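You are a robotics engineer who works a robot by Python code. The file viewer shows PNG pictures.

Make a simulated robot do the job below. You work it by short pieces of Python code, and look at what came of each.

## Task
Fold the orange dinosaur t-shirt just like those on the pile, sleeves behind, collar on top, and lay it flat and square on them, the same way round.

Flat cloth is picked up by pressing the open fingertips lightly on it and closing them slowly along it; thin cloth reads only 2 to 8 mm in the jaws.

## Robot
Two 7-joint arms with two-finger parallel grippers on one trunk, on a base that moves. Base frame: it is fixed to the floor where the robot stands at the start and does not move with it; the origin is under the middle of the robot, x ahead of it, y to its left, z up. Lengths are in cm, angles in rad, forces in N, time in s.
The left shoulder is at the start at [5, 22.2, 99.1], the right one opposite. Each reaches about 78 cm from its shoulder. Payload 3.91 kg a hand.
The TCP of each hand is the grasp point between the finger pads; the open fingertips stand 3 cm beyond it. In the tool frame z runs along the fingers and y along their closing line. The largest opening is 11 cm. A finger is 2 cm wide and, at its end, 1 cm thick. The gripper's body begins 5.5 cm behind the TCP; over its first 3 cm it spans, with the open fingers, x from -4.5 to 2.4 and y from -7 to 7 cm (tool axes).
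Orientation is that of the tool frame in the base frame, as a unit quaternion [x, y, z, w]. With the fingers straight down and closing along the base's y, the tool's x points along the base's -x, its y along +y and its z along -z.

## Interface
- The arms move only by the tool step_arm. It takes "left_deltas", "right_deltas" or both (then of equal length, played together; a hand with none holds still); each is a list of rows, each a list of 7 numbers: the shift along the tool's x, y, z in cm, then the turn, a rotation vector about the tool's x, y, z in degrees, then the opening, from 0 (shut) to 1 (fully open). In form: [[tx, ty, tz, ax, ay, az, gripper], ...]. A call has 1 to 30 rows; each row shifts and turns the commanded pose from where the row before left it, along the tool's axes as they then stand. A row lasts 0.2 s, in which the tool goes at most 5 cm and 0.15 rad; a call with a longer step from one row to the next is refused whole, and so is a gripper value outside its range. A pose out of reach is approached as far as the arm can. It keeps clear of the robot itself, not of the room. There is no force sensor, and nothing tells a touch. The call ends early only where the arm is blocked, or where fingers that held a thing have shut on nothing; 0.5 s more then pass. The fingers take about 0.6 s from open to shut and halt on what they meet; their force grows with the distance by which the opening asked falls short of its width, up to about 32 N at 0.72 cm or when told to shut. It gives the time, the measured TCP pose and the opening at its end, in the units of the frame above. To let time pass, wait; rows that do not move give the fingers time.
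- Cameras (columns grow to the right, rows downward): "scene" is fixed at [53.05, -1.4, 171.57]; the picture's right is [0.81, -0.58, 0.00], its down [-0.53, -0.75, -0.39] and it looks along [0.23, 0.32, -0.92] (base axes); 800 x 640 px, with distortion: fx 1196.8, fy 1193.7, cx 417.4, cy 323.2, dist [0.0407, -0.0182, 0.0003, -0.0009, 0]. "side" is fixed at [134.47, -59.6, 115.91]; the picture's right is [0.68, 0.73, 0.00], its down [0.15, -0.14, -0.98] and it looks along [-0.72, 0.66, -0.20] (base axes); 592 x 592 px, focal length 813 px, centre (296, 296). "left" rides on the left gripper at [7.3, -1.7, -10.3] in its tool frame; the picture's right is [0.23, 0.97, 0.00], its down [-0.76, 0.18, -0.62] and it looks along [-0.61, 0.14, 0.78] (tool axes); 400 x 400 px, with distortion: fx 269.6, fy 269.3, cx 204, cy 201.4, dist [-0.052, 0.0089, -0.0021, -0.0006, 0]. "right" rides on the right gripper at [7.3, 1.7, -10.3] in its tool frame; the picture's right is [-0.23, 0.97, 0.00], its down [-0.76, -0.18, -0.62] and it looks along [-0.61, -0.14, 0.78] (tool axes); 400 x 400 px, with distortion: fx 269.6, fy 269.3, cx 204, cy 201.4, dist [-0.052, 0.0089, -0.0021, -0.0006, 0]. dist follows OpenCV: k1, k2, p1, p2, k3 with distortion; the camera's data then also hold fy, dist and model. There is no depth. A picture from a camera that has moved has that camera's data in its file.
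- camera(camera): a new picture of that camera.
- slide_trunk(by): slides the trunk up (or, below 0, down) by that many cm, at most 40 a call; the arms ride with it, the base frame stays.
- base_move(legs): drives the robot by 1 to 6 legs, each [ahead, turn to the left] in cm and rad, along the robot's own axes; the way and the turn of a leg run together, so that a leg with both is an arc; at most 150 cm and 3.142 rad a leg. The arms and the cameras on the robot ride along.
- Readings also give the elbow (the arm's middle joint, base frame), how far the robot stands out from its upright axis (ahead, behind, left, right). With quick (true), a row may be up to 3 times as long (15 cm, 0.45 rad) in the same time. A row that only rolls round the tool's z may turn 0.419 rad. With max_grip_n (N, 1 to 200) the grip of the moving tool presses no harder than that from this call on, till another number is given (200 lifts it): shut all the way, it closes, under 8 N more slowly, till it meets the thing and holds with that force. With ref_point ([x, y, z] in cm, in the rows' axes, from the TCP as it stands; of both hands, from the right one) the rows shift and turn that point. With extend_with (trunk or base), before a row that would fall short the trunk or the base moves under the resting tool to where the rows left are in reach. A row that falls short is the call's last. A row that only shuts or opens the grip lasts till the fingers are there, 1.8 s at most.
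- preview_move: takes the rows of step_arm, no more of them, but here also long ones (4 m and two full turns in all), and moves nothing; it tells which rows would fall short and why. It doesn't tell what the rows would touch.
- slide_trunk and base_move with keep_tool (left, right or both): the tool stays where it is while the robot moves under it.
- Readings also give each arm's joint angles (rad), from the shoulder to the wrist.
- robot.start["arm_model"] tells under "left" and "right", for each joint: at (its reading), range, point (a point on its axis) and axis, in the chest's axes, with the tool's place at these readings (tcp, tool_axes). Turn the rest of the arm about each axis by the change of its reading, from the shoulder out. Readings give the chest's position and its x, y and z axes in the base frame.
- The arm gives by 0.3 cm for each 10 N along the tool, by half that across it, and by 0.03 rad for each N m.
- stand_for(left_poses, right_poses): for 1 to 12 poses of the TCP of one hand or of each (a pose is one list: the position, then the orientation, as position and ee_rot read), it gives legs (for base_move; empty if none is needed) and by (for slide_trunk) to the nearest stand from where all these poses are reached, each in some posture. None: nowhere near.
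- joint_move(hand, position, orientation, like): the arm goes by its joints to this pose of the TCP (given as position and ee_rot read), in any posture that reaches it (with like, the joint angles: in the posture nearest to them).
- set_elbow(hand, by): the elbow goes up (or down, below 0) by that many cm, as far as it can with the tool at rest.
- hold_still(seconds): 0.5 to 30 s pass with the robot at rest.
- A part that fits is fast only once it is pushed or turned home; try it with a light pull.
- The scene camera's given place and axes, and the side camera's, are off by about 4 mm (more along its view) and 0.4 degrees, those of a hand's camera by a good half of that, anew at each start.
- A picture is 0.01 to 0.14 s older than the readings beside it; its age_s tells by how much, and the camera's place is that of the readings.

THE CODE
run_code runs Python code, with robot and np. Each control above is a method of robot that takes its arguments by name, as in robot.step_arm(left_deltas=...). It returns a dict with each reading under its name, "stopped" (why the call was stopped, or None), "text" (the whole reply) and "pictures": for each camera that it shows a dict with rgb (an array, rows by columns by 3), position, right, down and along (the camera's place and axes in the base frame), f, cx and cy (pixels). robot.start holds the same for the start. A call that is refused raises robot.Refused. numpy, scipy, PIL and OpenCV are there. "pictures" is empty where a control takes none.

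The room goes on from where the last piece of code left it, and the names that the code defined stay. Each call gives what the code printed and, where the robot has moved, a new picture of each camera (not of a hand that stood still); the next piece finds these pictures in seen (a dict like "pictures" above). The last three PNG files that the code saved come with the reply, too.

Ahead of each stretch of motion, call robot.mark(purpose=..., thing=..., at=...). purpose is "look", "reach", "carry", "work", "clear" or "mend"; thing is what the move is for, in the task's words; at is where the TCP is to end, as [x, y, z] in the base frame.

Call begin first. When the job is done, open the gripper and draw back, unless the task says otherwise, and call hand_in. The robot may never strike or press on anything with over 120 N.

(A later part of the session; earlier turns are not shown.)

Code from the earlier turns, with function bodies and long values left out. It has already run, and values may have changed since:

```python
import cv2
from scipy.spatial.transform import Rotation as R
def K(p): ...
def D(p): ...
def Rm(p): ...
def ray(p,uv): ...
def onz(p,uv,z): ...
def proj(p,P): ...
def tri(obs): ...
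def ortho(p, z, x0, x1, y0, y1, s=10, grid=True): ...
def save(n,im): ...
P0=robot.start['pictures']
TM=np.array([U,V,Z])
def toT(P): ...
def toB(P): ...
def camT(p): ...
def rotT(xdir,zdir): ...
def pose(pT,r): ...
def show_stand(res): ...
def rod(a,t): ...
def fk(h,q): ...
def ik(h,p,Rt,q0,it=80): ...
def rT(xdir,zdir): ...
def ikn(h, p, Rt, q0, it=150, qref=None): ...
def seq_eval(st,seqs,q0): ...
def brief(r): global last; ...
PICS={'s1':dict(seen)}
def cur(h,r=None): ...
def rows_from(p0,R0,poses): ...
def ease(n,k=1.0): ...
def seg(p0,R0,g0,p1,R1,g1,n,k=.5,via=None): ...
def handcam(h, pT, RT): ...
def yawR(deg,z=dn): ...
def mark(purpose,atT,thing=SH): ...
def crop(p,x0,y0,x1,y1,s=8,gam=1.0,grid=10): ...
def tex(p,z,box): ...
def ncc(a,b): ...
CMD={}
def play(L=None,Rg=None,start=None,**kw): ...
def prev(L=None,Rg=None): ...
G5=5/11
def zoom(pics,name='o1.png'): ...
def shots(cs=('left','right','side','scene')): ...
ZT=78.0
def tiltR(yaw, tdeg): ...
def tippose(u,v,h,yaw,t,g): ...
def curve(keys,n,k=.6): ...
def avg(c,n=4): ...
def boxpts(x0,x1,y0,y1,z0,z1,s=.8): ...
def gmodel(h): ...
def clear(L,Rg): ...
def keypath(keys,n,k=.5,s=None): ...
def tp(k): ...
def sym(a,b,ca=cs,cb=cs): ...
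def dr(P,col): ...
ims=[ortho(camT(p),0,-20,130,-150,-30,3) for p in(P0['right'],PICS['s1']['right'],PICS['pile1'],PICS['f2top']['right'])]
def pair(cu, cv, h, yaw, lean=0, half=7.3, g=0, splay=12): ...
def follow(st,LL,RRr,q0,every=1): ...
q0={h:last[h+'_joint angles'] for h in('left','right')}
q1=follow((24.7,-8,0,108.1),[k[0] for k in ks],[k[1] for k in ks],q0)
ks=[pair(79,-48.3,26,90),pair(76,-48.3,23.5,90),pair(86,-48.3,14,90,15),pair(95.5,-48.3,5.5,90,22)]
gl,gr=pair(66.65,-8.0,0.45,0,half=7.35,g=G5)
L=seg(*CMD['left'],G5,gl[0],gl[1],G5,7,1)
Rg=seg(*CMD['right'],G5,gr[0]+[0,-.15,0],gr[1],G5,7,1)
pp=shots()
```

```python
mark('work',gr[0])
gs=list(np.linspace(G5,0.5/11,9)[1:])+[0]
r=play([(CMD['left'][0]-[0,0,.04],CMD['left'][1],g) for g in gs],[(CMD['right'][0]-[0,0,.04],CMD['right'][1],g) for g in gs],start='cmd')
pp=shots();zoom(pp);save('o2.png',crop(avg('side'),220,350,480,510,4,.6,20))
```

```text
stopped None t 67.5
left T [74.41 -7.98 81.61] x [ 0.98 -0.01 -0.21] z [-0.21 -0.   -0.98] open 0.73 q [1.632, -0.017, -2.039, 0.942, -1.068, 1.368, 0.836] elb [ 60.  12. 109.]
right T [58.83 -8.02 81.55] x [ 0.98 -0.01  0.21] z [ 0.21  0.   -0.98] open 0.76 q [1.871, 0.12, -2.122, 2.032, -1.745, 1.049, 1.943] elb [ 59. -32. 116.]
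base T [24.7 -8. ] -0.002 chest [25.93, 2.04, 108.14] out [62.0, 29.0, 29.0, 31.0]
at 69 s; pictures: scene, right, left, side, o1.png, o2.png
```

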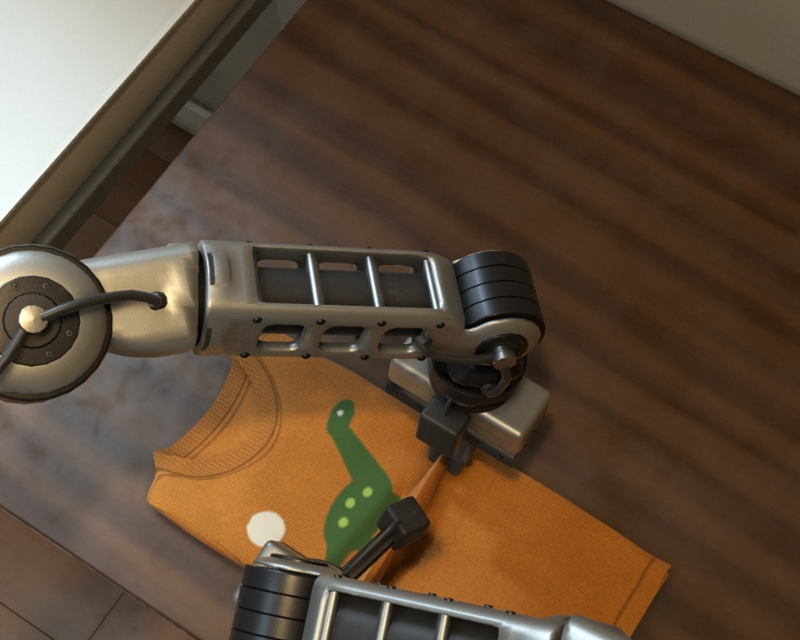

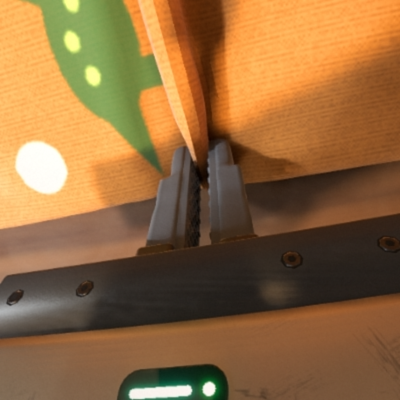

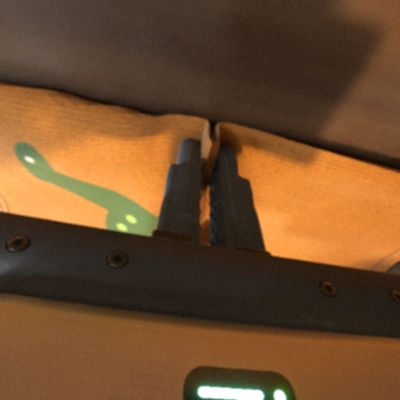

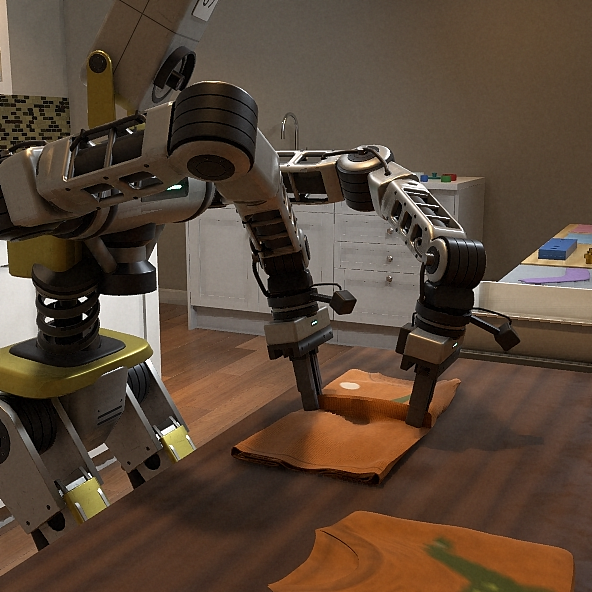

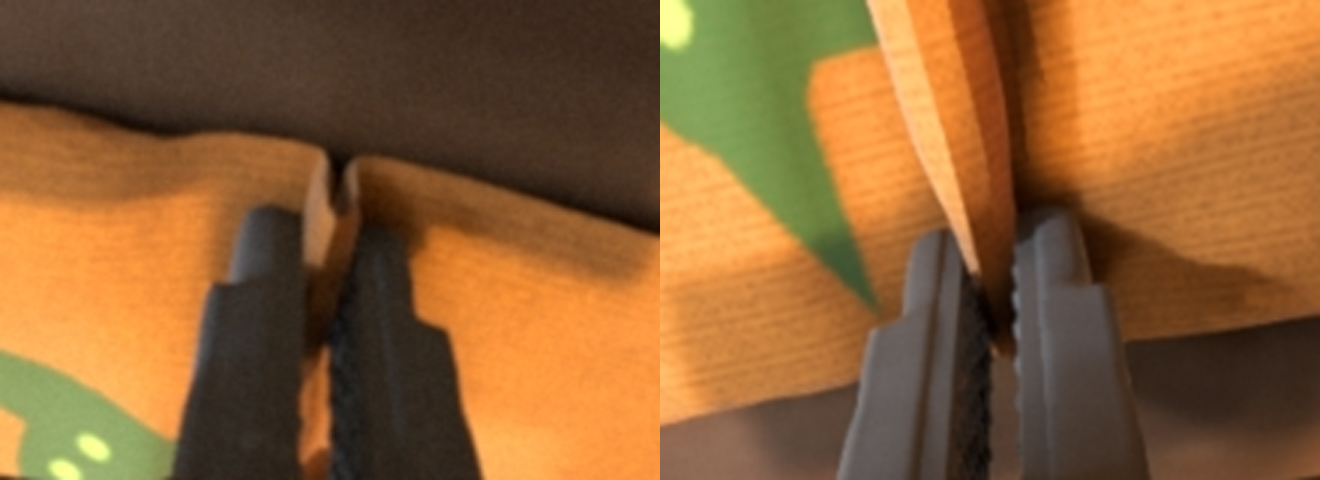

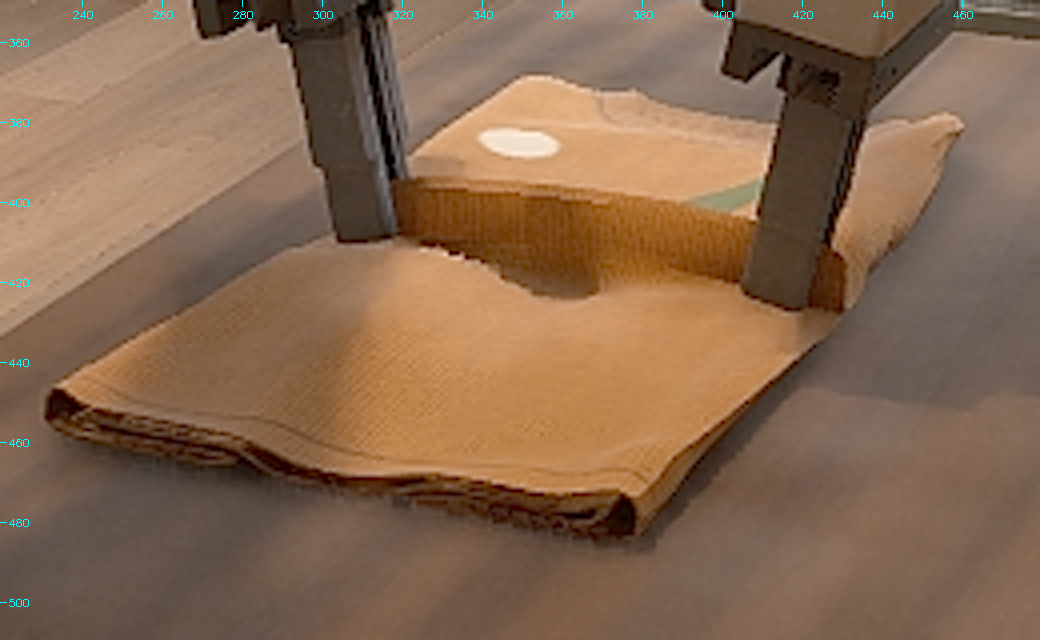

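```python
keys=[(66.65,-8,0.41,0),(66.65,-7.3,2.5,0),(66.6,-3.8,10,0),(66.5,-3.5,17,0),(66.2,-5.2,23,6),(65,-7,25.6,35),(63,-8.6,26,70),(61.5,-9.3,26,90)]
ss2=[0,.05,.2,.32,.45,.64,.86,1]
kp=keypath(keys,30,.35,ss2)
ps=[pair(a,b,c,d,half=7.35+.1*min(1,(i+1)/5)) for i,(a,b,c,d) in enumerate(kp)]
L=[p[0] for p in ps];Rg=[(p[1][0]+np.array([0,-.15,0])*max(0,1-i/10),p[1][1],0) for i,p in enumerate(ps)]
for q_,h in((L,'left'),(Rg,'right')):
    rw=np.array(rows_from(*CMD[h],q_));print(np.linalg.norm(rw[:,:3],axis=1).max(),np.linalg.norm(rw[:,3:6],axis=1).max())
t=prev(L,Rg)
if 'every row' in t:
    mark('work',Rg[-1][0]);r=play(L,Rg,start='cmd')
    pp=shots();sa=avg('side');save('o1.png',crop(sa,220,220,400,460,5,.55,20))
```

```text
2.1855281197900824 7.049648439923932
2.209769215315787 7.049648439923932
preview: every row is in reach
stopped None t 78.6
left T [ 61.37  -1.02 106.97] x [ 0.    0.98 -0.21] z [ 0.   -0.21 -0.98] open 0.7 q [2.522, 0.508, -2.112, 1.881, -0.684, 1.203, 2.604] elb [ 46.  27. 129.]
right T [ 61.58 -17.22 106.88] x [0.01 0.98 0.21] z [ 0.    0.21 -0.98] open 0.7 q [1.927, 0.682, -1.393, 1.906, -1.112, 1.642, -0.248] elb [ 53. -47. 117.]
base T [24.7 -8. ] -0.004 chest [25.98, 2.06, 108.03] out [42.0, 29.0, 42.0, 46.0]
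at 80 s; pictures: scene, right, left, side, o1.png
```

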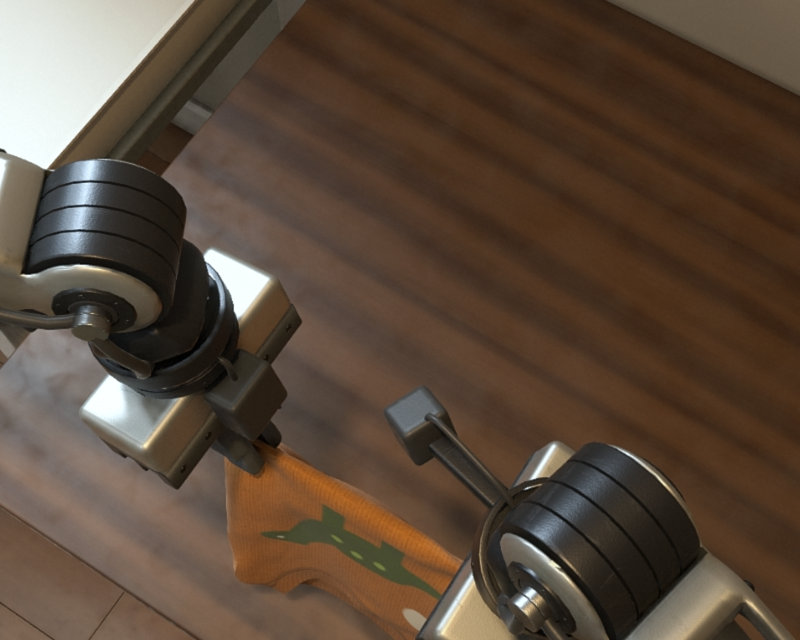

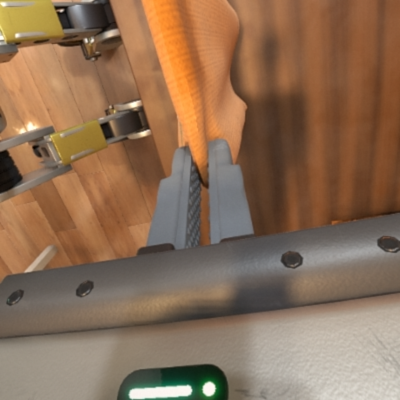

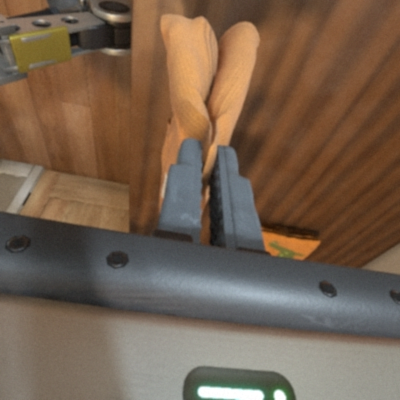

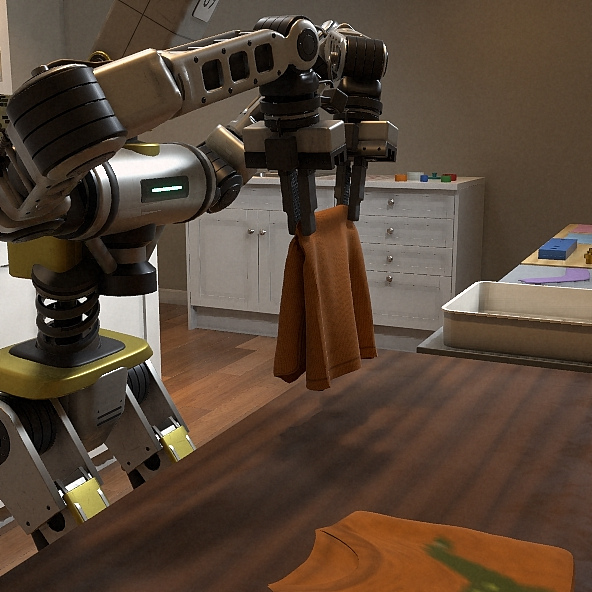

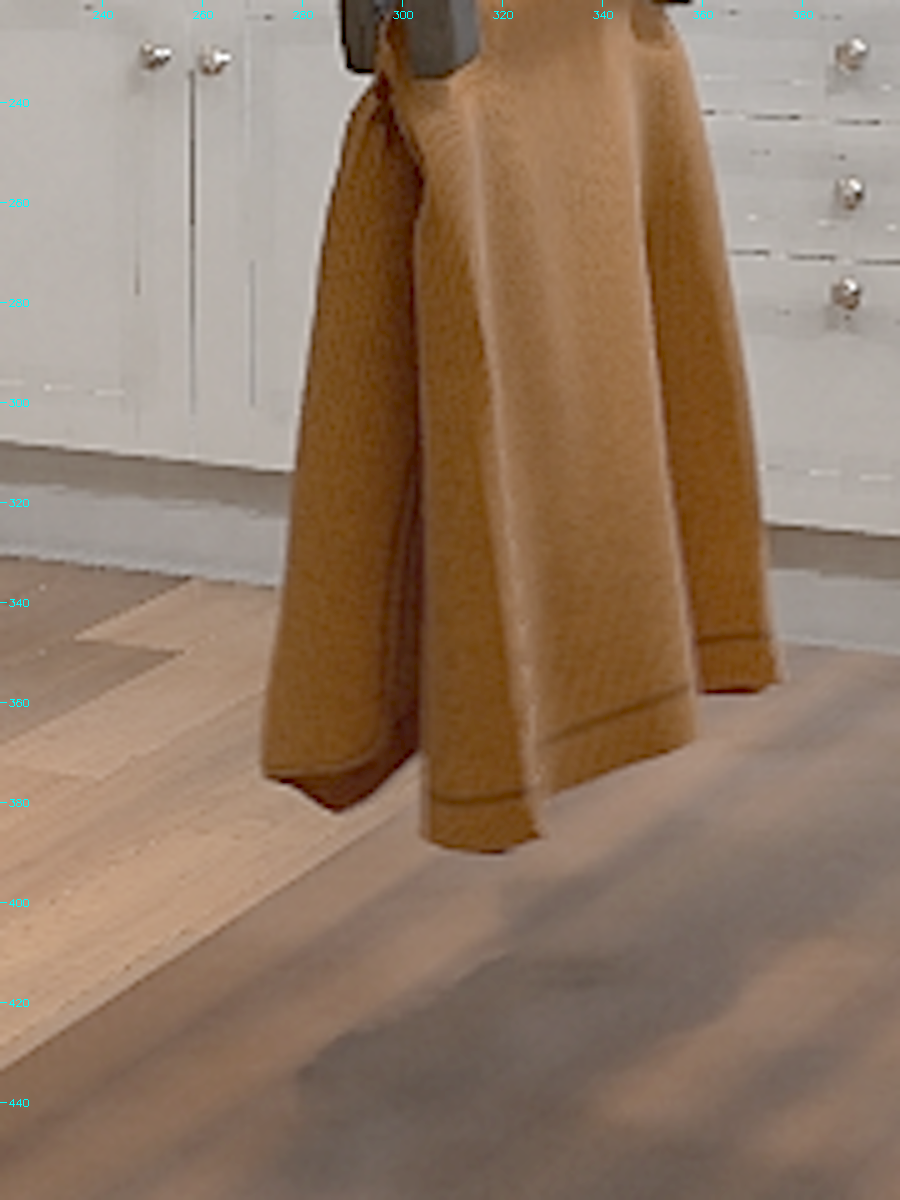

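```python
PICS['hang']=dict(pp,side=sa)
c=camT(sa)
def onv(c,px,v):
    d=ray(c,px)[0];o=c['position'];return np.round(o+d*(v-o[1])/d[1],1)
for nm,px,v in(('hem R near',(304,388),-17),('hem R far',(327,387),-17.5),('hem L far',(375,356),-1),('sh R',(272,374),-17.5),('collar R',(287,381),-14.5)): print(nm,onv(c,px,v))
cl=camT(pp['left'])
print('left cam',np.round(onz(cl,[(165,16),(205,18),(238,22),(258,28)],85),1))
ps=[pair(61.5-7*s,-9.3-.7*s,26-.5*s,90,half=7.45) for s in ease(6,1)]
L=[p[0] for p in ps];Rg=[p[1] for p in ps];prev(L,Rg)
q0={h:last[h+'_joint angles'] for h in('left','right')}
q1=follow((24.7,-8,0,108.1),L[-1:],Rg[-1:],q0)
g=pair(95.4,-48.3,5.5,90,22,half=7.45)
print(robot.stand_for(left_poses=[pose(g[0][0],R.from_matrix(TM.T@g[0][1]))],right_poses=[pose(g[1][0],R.from_matrix(TM.T@g[1][1]))])['text'])
def simlegs(st,legs):
    u,v,hd=st;tr=[]
    for d,a in legs:
        for i in range(40):
            u+=d/40*np.cos(hd+a/80);v+=d/40*np.sin(hd+a/80);hd+=a/40;tr.append((u,v,hd))
    return np.array(tr)
def legclear(tr):
    body=np.array([(x,y) for x in np.linspace(-29,21,26) for y in(-18.5,18.5)]+[(21,y) for y in np.linspace(-18.5,18.5,20)]);pel=np.array([(x,y) for x in(-29,2) for y in(-17,17)])
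    m=99;mu=0
    for u,v,hd in tr:
        Rz=np.array([[np.cos(hd),-np.sin(hd)],[np.sin(hd),np.cos(hd)]]);b=body@Rz.T+[u,v]
        m=min(m,np.hypot(np.maximum(0,np.maximum(53.7-b[:,0],b[:,0]-58.2)),np.maximum(0,b[:,1]+69.3)).min());mu=max(mu,(pel@Rz.T+[u,v])[:,0].max())
    return round(m,1),round(51.3-mu,1)
legs=[[0,-1.50],[34.2,0],[6,1.504],[12,0]]
tr=simlegs((24.7,-8,-.003),legs);print(tr[39::40].round(2),legclear(tr))
```

```text
hem R near [ 61.6 -17.   84.3]
hem R far [ 64.9 -17.5  85.1]
hem L far [65.2 -1.  84.9]
sh R [ 57.4 -17.5  85.7]
collar R [ 58.  -14.5  84.1]
left cam [[56.3 -1.1 85. ]
 [60.2 -0.4 85. ]
 [63.4  0.1 85. ]
 [65.5  0.  85. ]]
preview: every row is in reach
left 0 [ 54.5  -1.9 106.4] err 0.0 d 32.4 mg 0.23 [ 2.61  0.55 -2.05  2.11 -0.67  1.14  2.78] elb [ 44.  28. 130.]
right 0 [ 54.5 -18.1 106.4] err 0.0 d 31.1 mg 0.35 [ 2.12  0.79 -1.52  2.16 -0.97  1.5  -0.14] elb [ 49. -50. 120.]
legs: None
by: None
[[ 24.7   -8.    -1.5 ]
 [ 27.02 -42.12  -1.5 ]
 [ 31.   -45.84   0.  ]
 [ 43.   -45.83   0.  ]] (np.float64(4.9), np.float64(6.3))
at 80 s; pictures: scene, side
```

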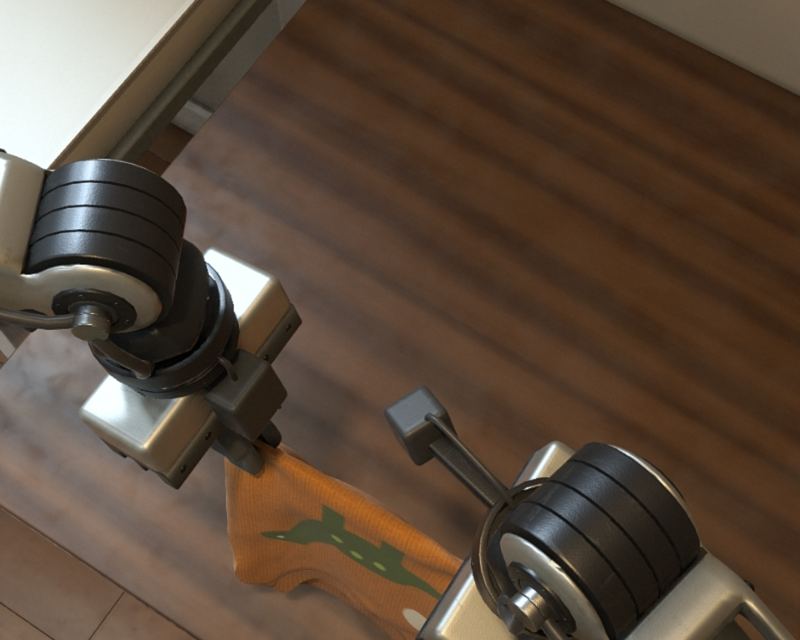

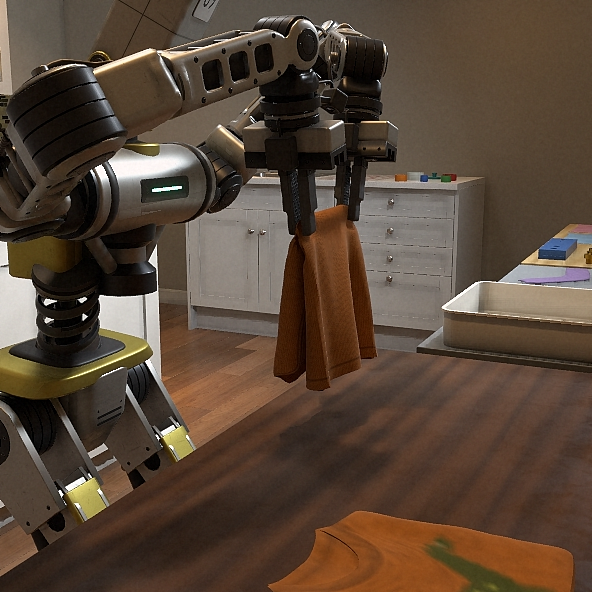

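```python
mark('carry',(73,-56,106.4))
r=play(L,Rg,start='cmd')
r=robot.base_move(legs=[[0,-1.50],[34.2,0],[6,1.504]]);brief(r)
print(robot.stand_for(left_poses=[pose(g[0][0],R.from_matrix(TM.T@g[0][1]))],right_poses=[pose(g[1][0],R.from_matrix(TM.T@g[1][1]))])['text'])
pp=shots();save('o1.png',np.hstack([cv2.resize(pp[k]['rgb'],None,fx=1.8,fy=1.8,interpolation=cv2.INTER_CUBIC) for k in('left','right')]))
```

```text
stopped None t 81.3
left T [ 54.4   -1.67 106.49] x [ 0.01  0.98 -0.21] z [ 0.   -0.21 -0.98] open 0.7 q [2.648, 0.546, -2.084, 2.122, -0.637, 1.114, 2.749] elb [ 43.  28. 131.]
right T [ 54.55 -17.89 106.37] x [0.01 0.98 0.21] z [ 0.01  0.21 -0.98] open 0.7 q [1.977, 0.777, -1.358, 2.171, -1.025, 1.587, -0.07] elb [ 50. -49. 118.]
base T [24.7 -8. ] -0.002 chest [25.98, 2.06, 108.16] out [35.0, 29.0, 43.0, 48.0]
stopped None t 90.9
left T [ 61.56 -38.88 106.49] x [-0.02  0.98 -0.22] z [ 0.01 -0.22 -0.98] open 0.68 q [2.646, 0.546, -2.084, 2.121, -0.637, 1.115, 2.749] elb [ 50.  -9. 131.]
right T [ 62.16 -55.02 106.39] x [-0.02  0.98  0.21] z [-0.    0.21 -0.98] open 0.68 q [1.977, 0.77, -1.358, 2.164, -1.023, 1.59, -0.07] elb [ 59. -87. 118.]
base T [ 32.3 -46.1] 0.025 chest [47.03, -30.39, 108.16] out [35.0, 29.0, 43.0, 48.0]
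legs: None
by: None
at 91 s; pictures: scene, right, left, side, o1.png
```

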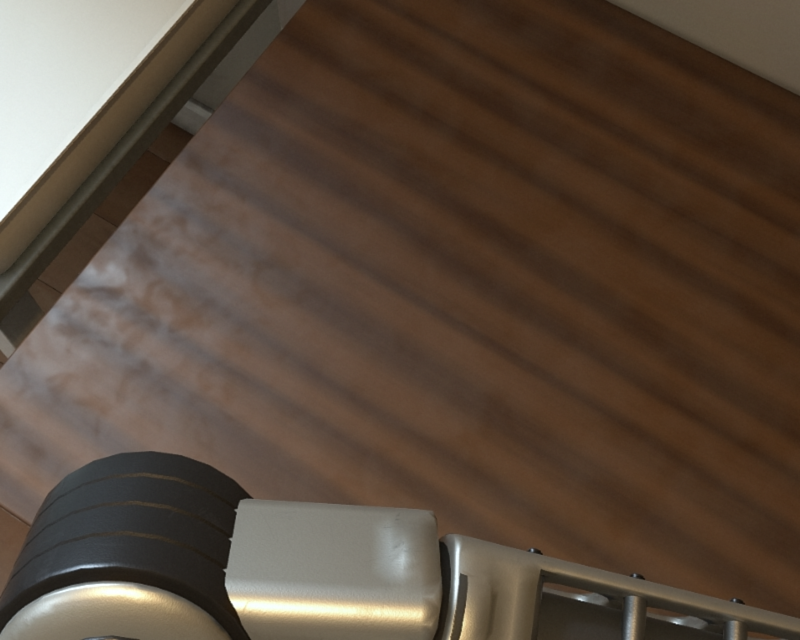

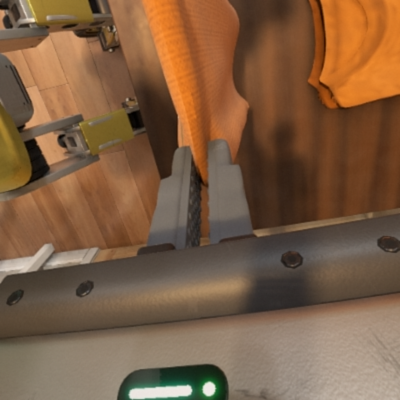

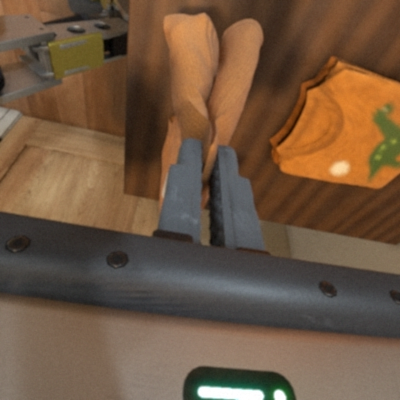

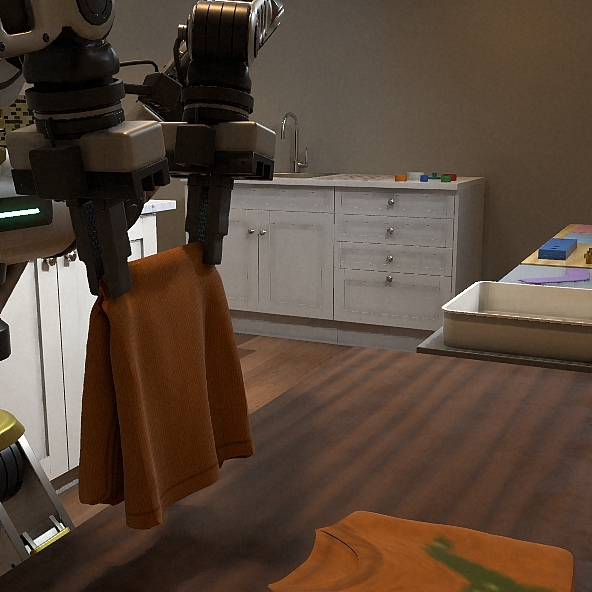

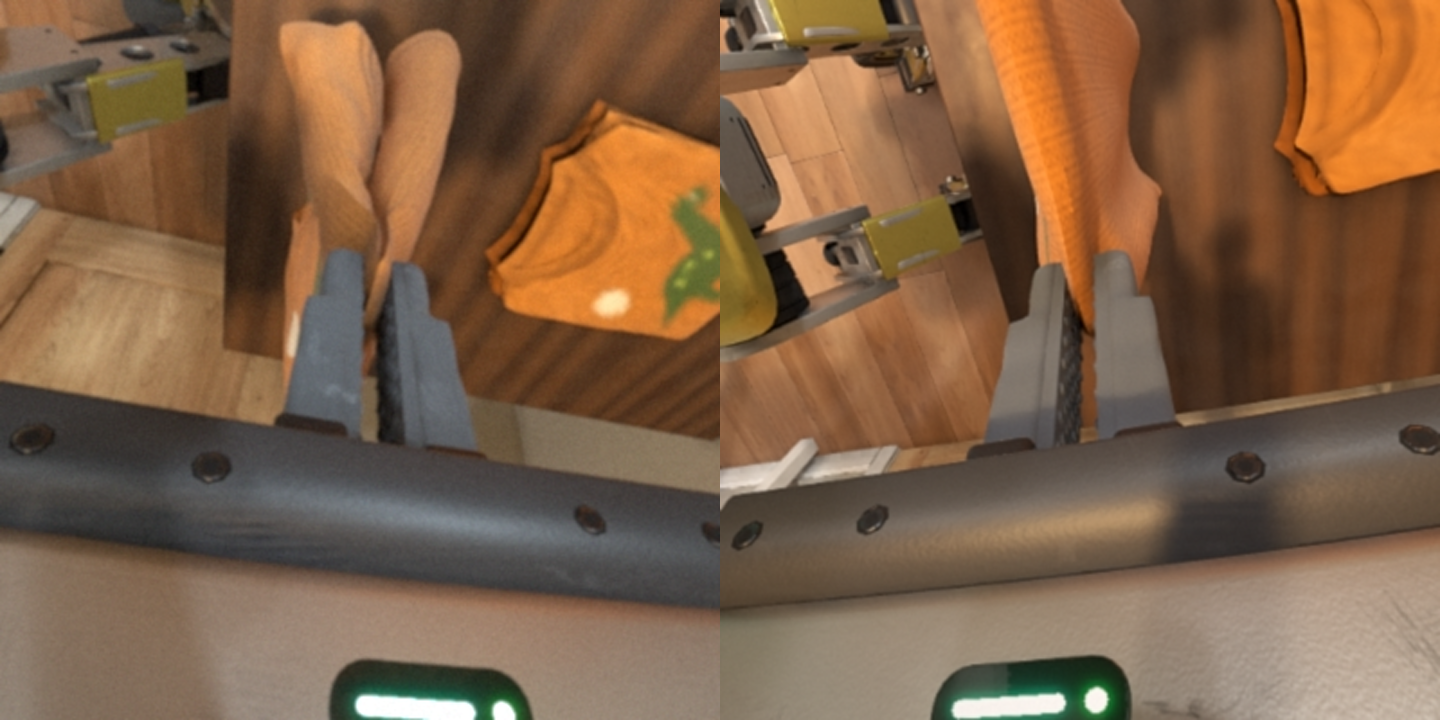

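```python
PICS['s3']=pp
def sf(g):
    res=robot.stand_for(left_poses=[pose(g[0][0],R.from_matrix(TM.T@g[0][1]))],right_poses=[pose(g[1][0],R.from_matrix(TM.T@g[1][1]))])
    lg=res.get('legs')
    return (lg,res.get('by'),None if not lg else simlegs((32.3,-46.1,.025),lg)[-1].round(2))
for uu,ln in((88,0),(92,0),(95.4,0),(95.4,5),(95.4,10),(95.4,15),(95.4,20)):
    print(uu,ln,sf(pair(uu,-48.3,5.5,90,ln,half=7.45)))
la=avg('left');ra=avg('right')
save('o1.png',np.hstack([ortho(camT(q),81.4,70,102,-62,-34,14) for q in(la,ra,PICS['pile1'])]))
cr=camT(ra);print('feet',np.round(onz(cr,[(105,52),(120,45),(121,28),(125,104),(133,98),(139,106)],3),1))
```

```text
88 0 ([[0.0, 0.785], [10.61, 0.0], [0.0, -0.785]], -20.0, array([ 3.962e+01, -3.842e+01,  2.000e-02]))
92 0 ([[0.0, 0.785], [10.61, 0.0], [0.0, -0.785]], -20.0, array([ 3.962e+01, -3.842e+01,  2.000e-02]))
95.4 0 (None, None, None)
95.4 5 (None, None, None)
95.4 10 (None, None, None)
95.4 15 (None, None, None)
95.4 20 (None, None, None)
feet [[ 21.9 -35.9   3. ]
 [ 28.5 -34.9   3. ]
 [ 30.7 -29.6   3. ]
 [ 23.3 -55.8   3. ]
 [ 27.4 -54.3   3. ]
 [ 28.8 -57.8   3. ]]
at 91 s; pictures: scene, side, o1.png
```

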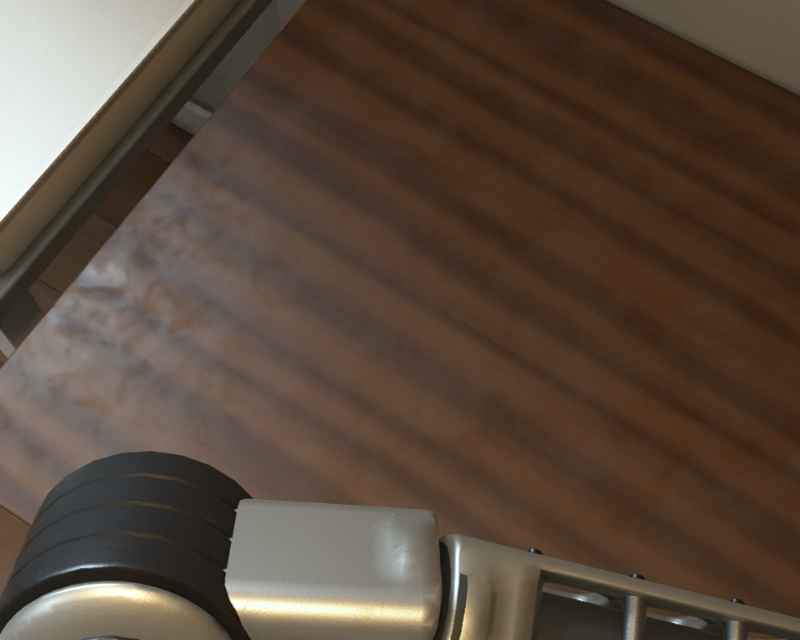

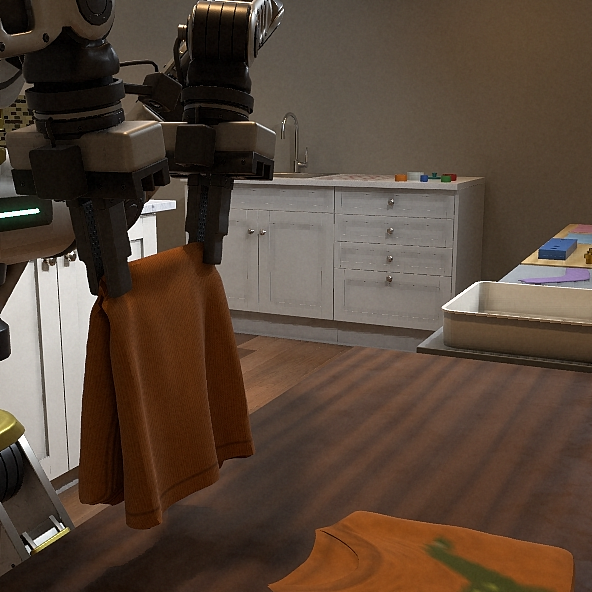

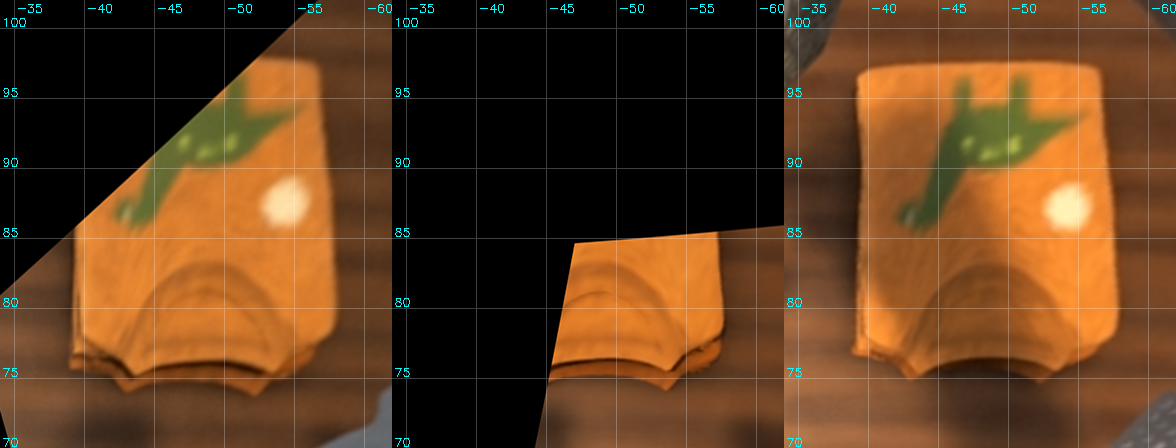

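```python
def sf1(h,p,Rt):
    res=robot.stand_for(**{h+'_poses':[pose(p,R.from_matrix(TM.T@Rt))]});lg=res.get('legs')
    return (lg,res.get('by'),None if not lg else simlegs((32.3,-46.1,.025),lg)[-1].round(2).tolist())
for uu in(85,92,96,100,104,108):
    print(uu,'R',sf1('right',(uu,-66,90),yawR(90)));print(uu,'L',sf1('left',(uu,-26,90),yawR(-90)))
for uu in(90,94,98,102):
    res=robot.stand_for(left_poses=[pose((uu,-24,90),R.from_matrix(TM.T@yawR(-90)))],right_poses=[pose((uu,-68,90),R.from_matrix(TM.T@yawR(90)))]);print(uu,res['text'].replace('\n',' '))
```

```text
85 R ([], 0.0, None)
85 L ([[0.0, -0.262]], 0.0, [32.3, -46.1, -0.24])
92 R ([[0.0, 0.524]], 0.0, [32.3, -46.1, 0.55])
92 L ([[0.0, -0.524]], 0.0, [32.3, -46.1, -0.5])
96 R ([[0.0, 0.524]], 0.0, [32.3, -46.1, 0.55])
96 L ([[0.0, -0.524]], 0.0, [32.3, -46.1, -0.5])
100 R ([[0.0, 0.524]], 0.0, [32.3, -46.1, 0.55])
100 L ([[0.0, 0.785], [10.61, 0.0], [0.0, -1.833]], -20.0, [39.62, -38.42, -1.02])
104 R ([[0.0, 0.785], [10.61, 0.0], [0.0, -0.262]], -20.0, [39.62, -38.42, 0.55])
104 L ([[0.0, 0.785], [10.61, 0.0], [0.0, -1.833]], -20.0, [39.62, -38.42, -1.02])
108 R ([[0.0, 0.785], [10.61, 0.0], [0.0, 0.262]], -20.0, [39.62, -38.42, 1.07])
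108 L ([[0.0, 0.785], [10.61, 0.0], [0.0, -1.833]], -20.0, [39.62, -38.42, -1.02])
90 legs: [[0.0, 1.107], [16.77, 0.0], [0.0, -1.107]] by: 0.0
94 legs: [[0.0, 1.107], [16.77, 0.0], [0.0, -1.107]] by: 0.0
98 legs: None by: None
102 legs: None by: None
at 91 s; pictures: scene, side
```

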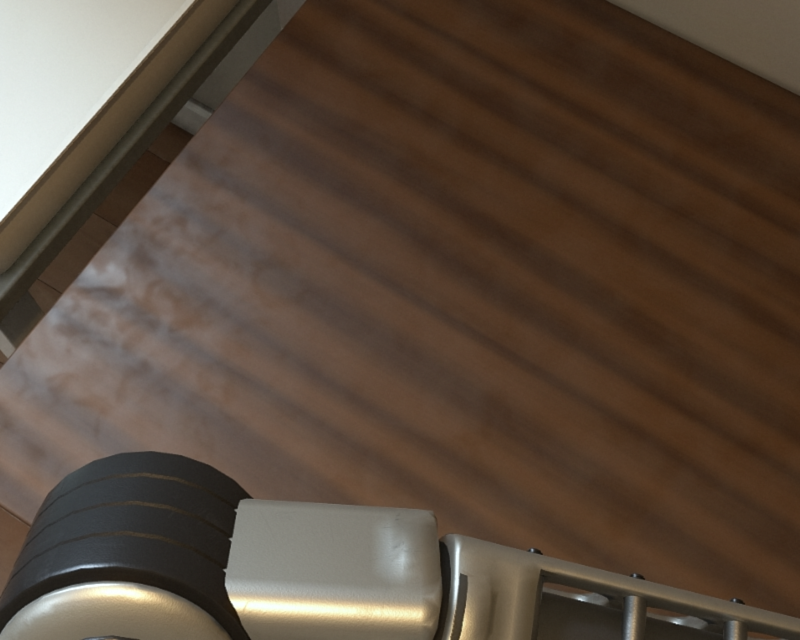

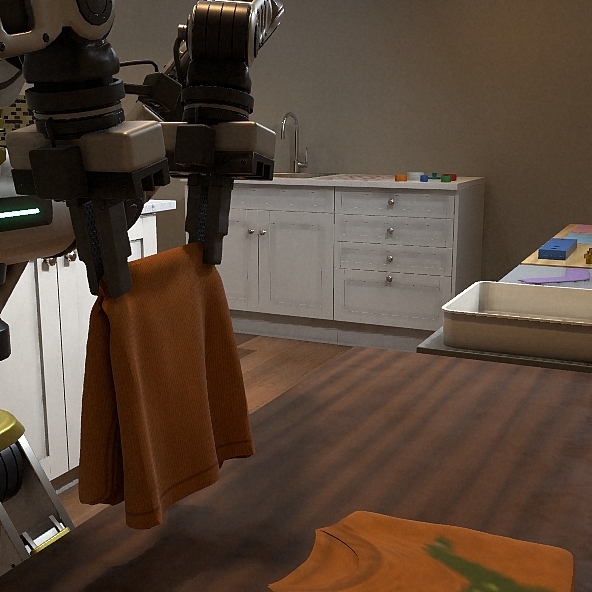

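```python
def sf2(uu,vv,zz):
    res=robot.stand_for(left_poses=[pose((uu,vv+22,zz),R.from_matrix(TM.T@yawR(-90)))],right_poses=[pose((uu,vv-22,zz),R.from_matrix(TM.T@yawR(90)))]);lg=res.get('legs')
    return (res.get('by'),None if not lg else simlegs((32.3,-46.1,.025),lg)[-1].round(1).tolist())
for vv in(-10,-30,-46,-60,-90):
    print(vv,[(uu,zz,sf2(uu,vv,zz)) for uu,zz in((91,82),(91,100),(96,90))])
h=PICS['hang'];save('o1.png',np.hstack([crop(h['right'],0,0,170,200,4,.8,20),crop(h['left'],0,0,170,200,4,.8,20)]))
save('o2.png',np.hstack([crop(ra,0,0,170,200,4,.8,20),crop(la,0,0,170,200,4,.8,20)]))
```

```text
-10 [(91, 82, (-10.0, [39.0, -15.9, 0.0])), (91, 100, (10.0, [39.0, -15.9, 0.0])), (96, 90, (0.0, [39.0, -15.9, 0.0]))]
-30 [(91, 82, (0.0, [39.4, -30.9, 0.0])), (91, 100, (10.0, [39.4, -30.9, 0.0])), (96, 90, (0.0, [39.4, -30.9, 0.0]))]
-46 [(91, 82, (-20.0, [39.6, -38.4, 0.0])), (91, 100, (10.0, [39.4, -30.9, 0.0])), (96, 90, (0.0, [39.4, -30.9, 0.0]))]
-60 [(91, 82, (-20.0, [39.6, -38.4, 0.0])), (91, 100, (None, None)), (96, 90, (None, None))]
-90 [(91, 82, (None, None)), (91, 100, (None, None)), (96, 90, (None, None))]
at 91 s; pictures: scene, side, o1.png, o2.png
```

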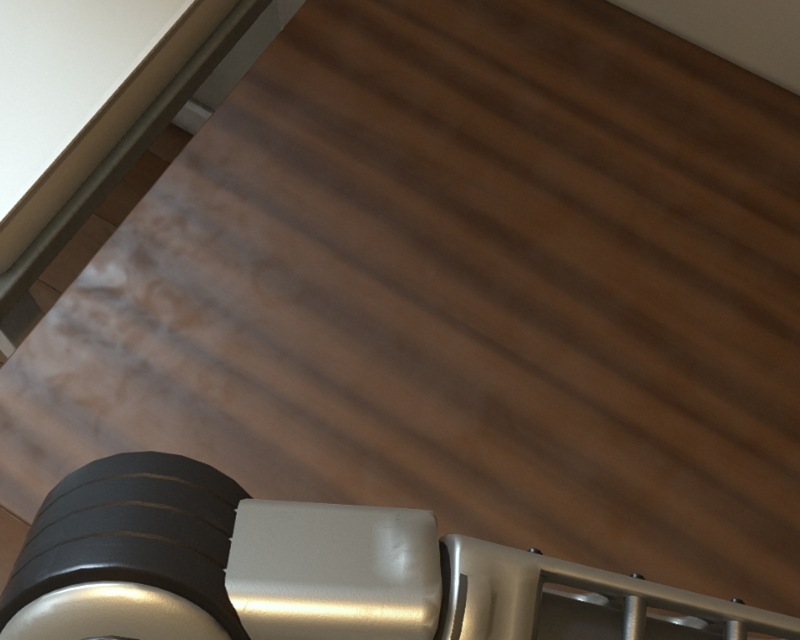

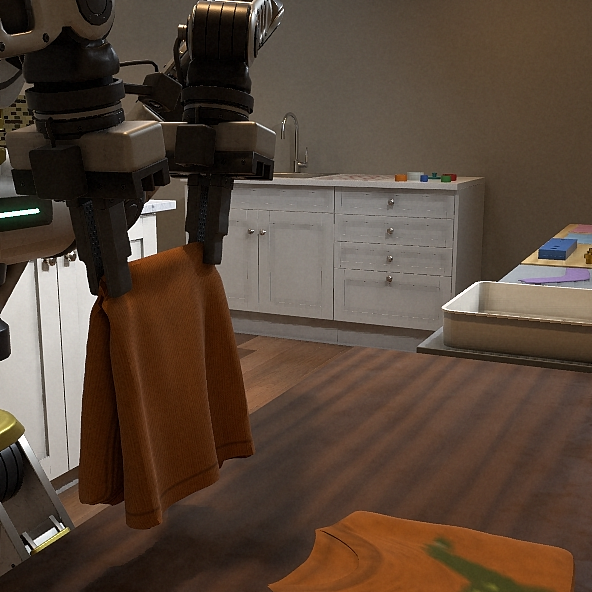

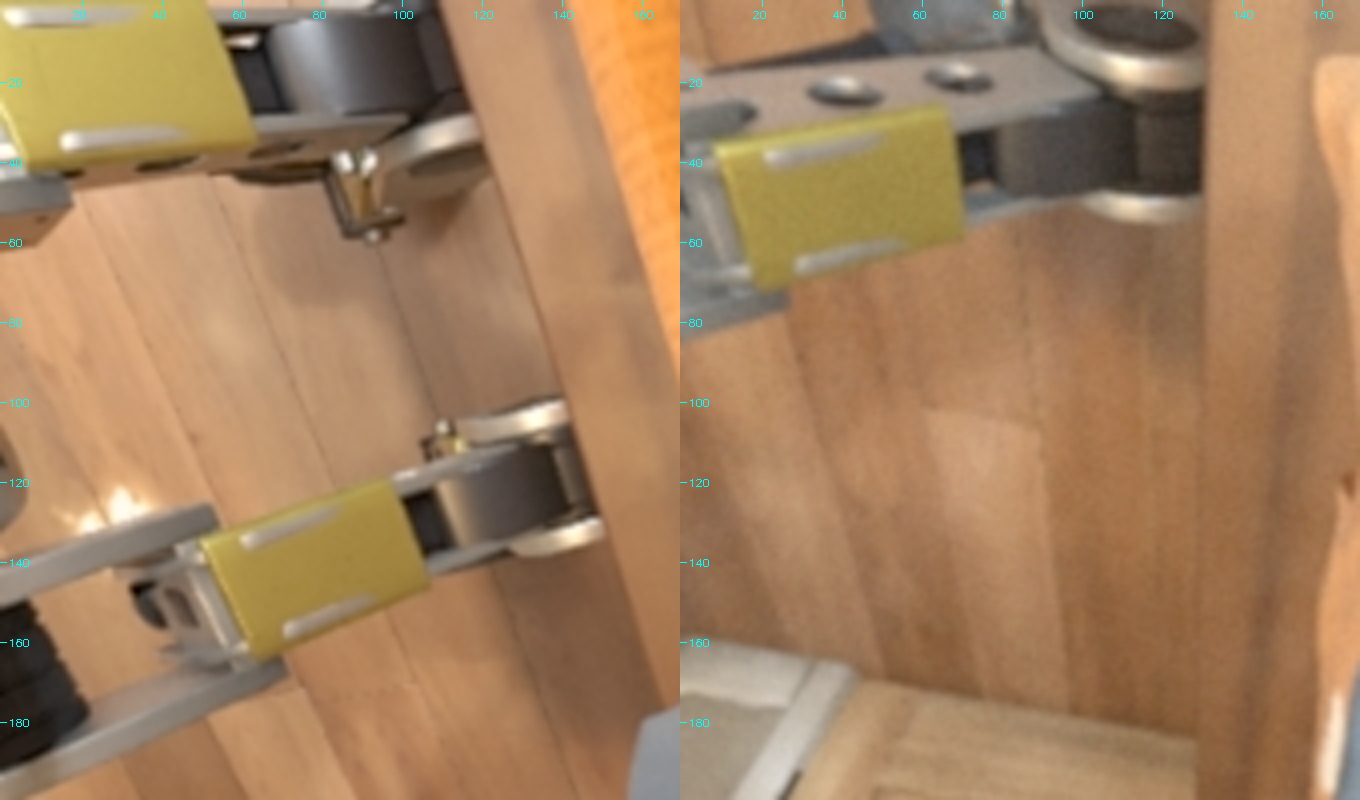

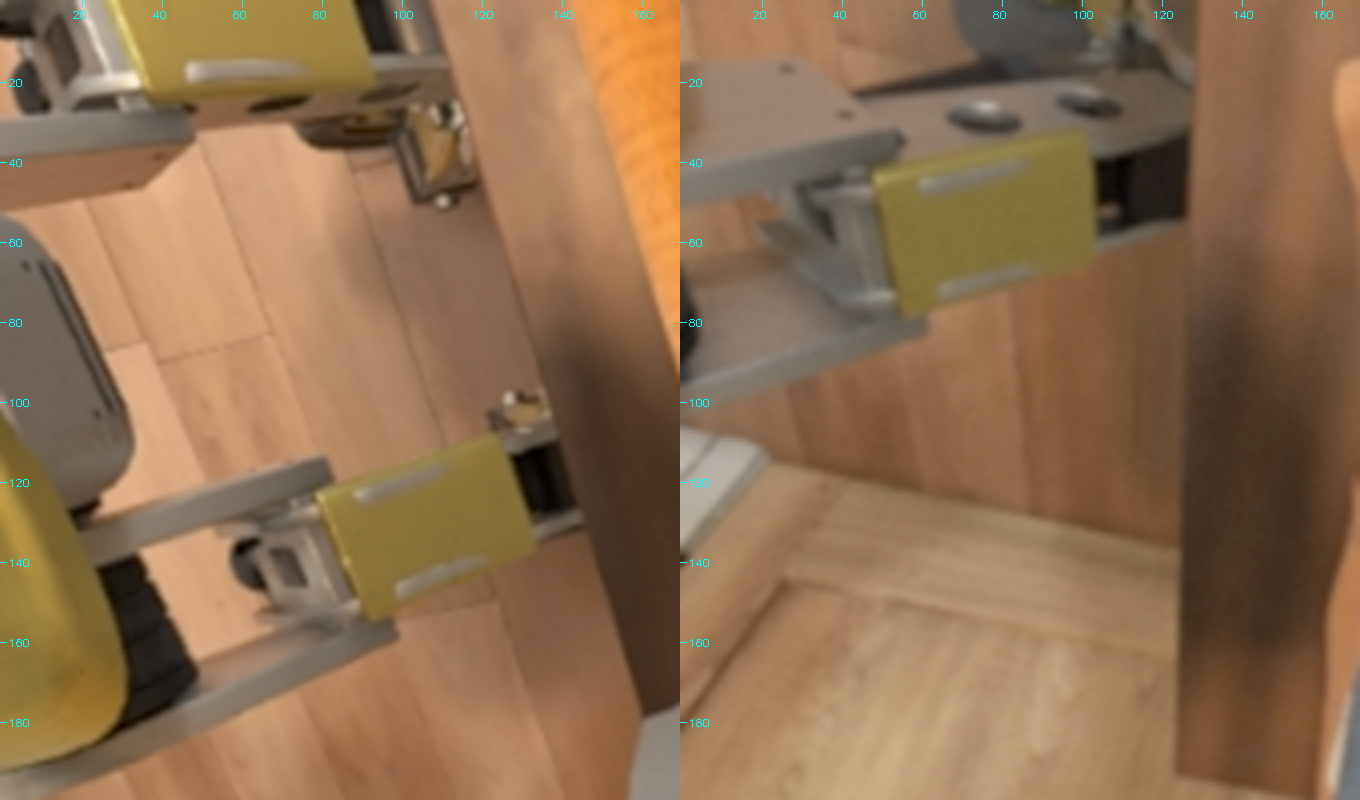

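```python
mark('carry',(73,-55.6,106.4))
r=robot.base_move(legs=[[11.2,-0.02]]);brief(r)
pp=shots();sa=avg('side');la=avg('left');save('o1.png',np.hstack([cv2.resize(pp[k]['rgb'],None,fx=1.8,fy=1.8,interpolation=cv2.INTER_CUBIC) for k in('left','right')]))
```

```text
stopped stopped in leg 1: the robot was blocked (the scanner: something stands in the base's way); the commanded pose is now the measured one t 95.0
left T [ 66.81 -39.05 106.48] x [-0.01  0.98 -0.21] z [ 0.   -0.21 -0.98] open 0.68 q [2.646, 0.546, -2.084, 2.121, -0.637, 1.115, 2.749] elb [ 55.  -9. 131.]
right T [ 67.26 -55.18 106.39] x [-0.01  0.98  0.21] z [-0.    0.21 -0.98] open 0.68 q [1.977, 0.77, -1.358, 2.164, -1.023, 1.59, -0.07] elb [ 64. -87. 118.]
base T [ 37.6 -45.4] 0.016 chest [51.79, -28.34, 108.16] out [35.0, 29.0, 43.0, 48.0]
at 95 s; pictures: scene, right, left, side, o1.png
```

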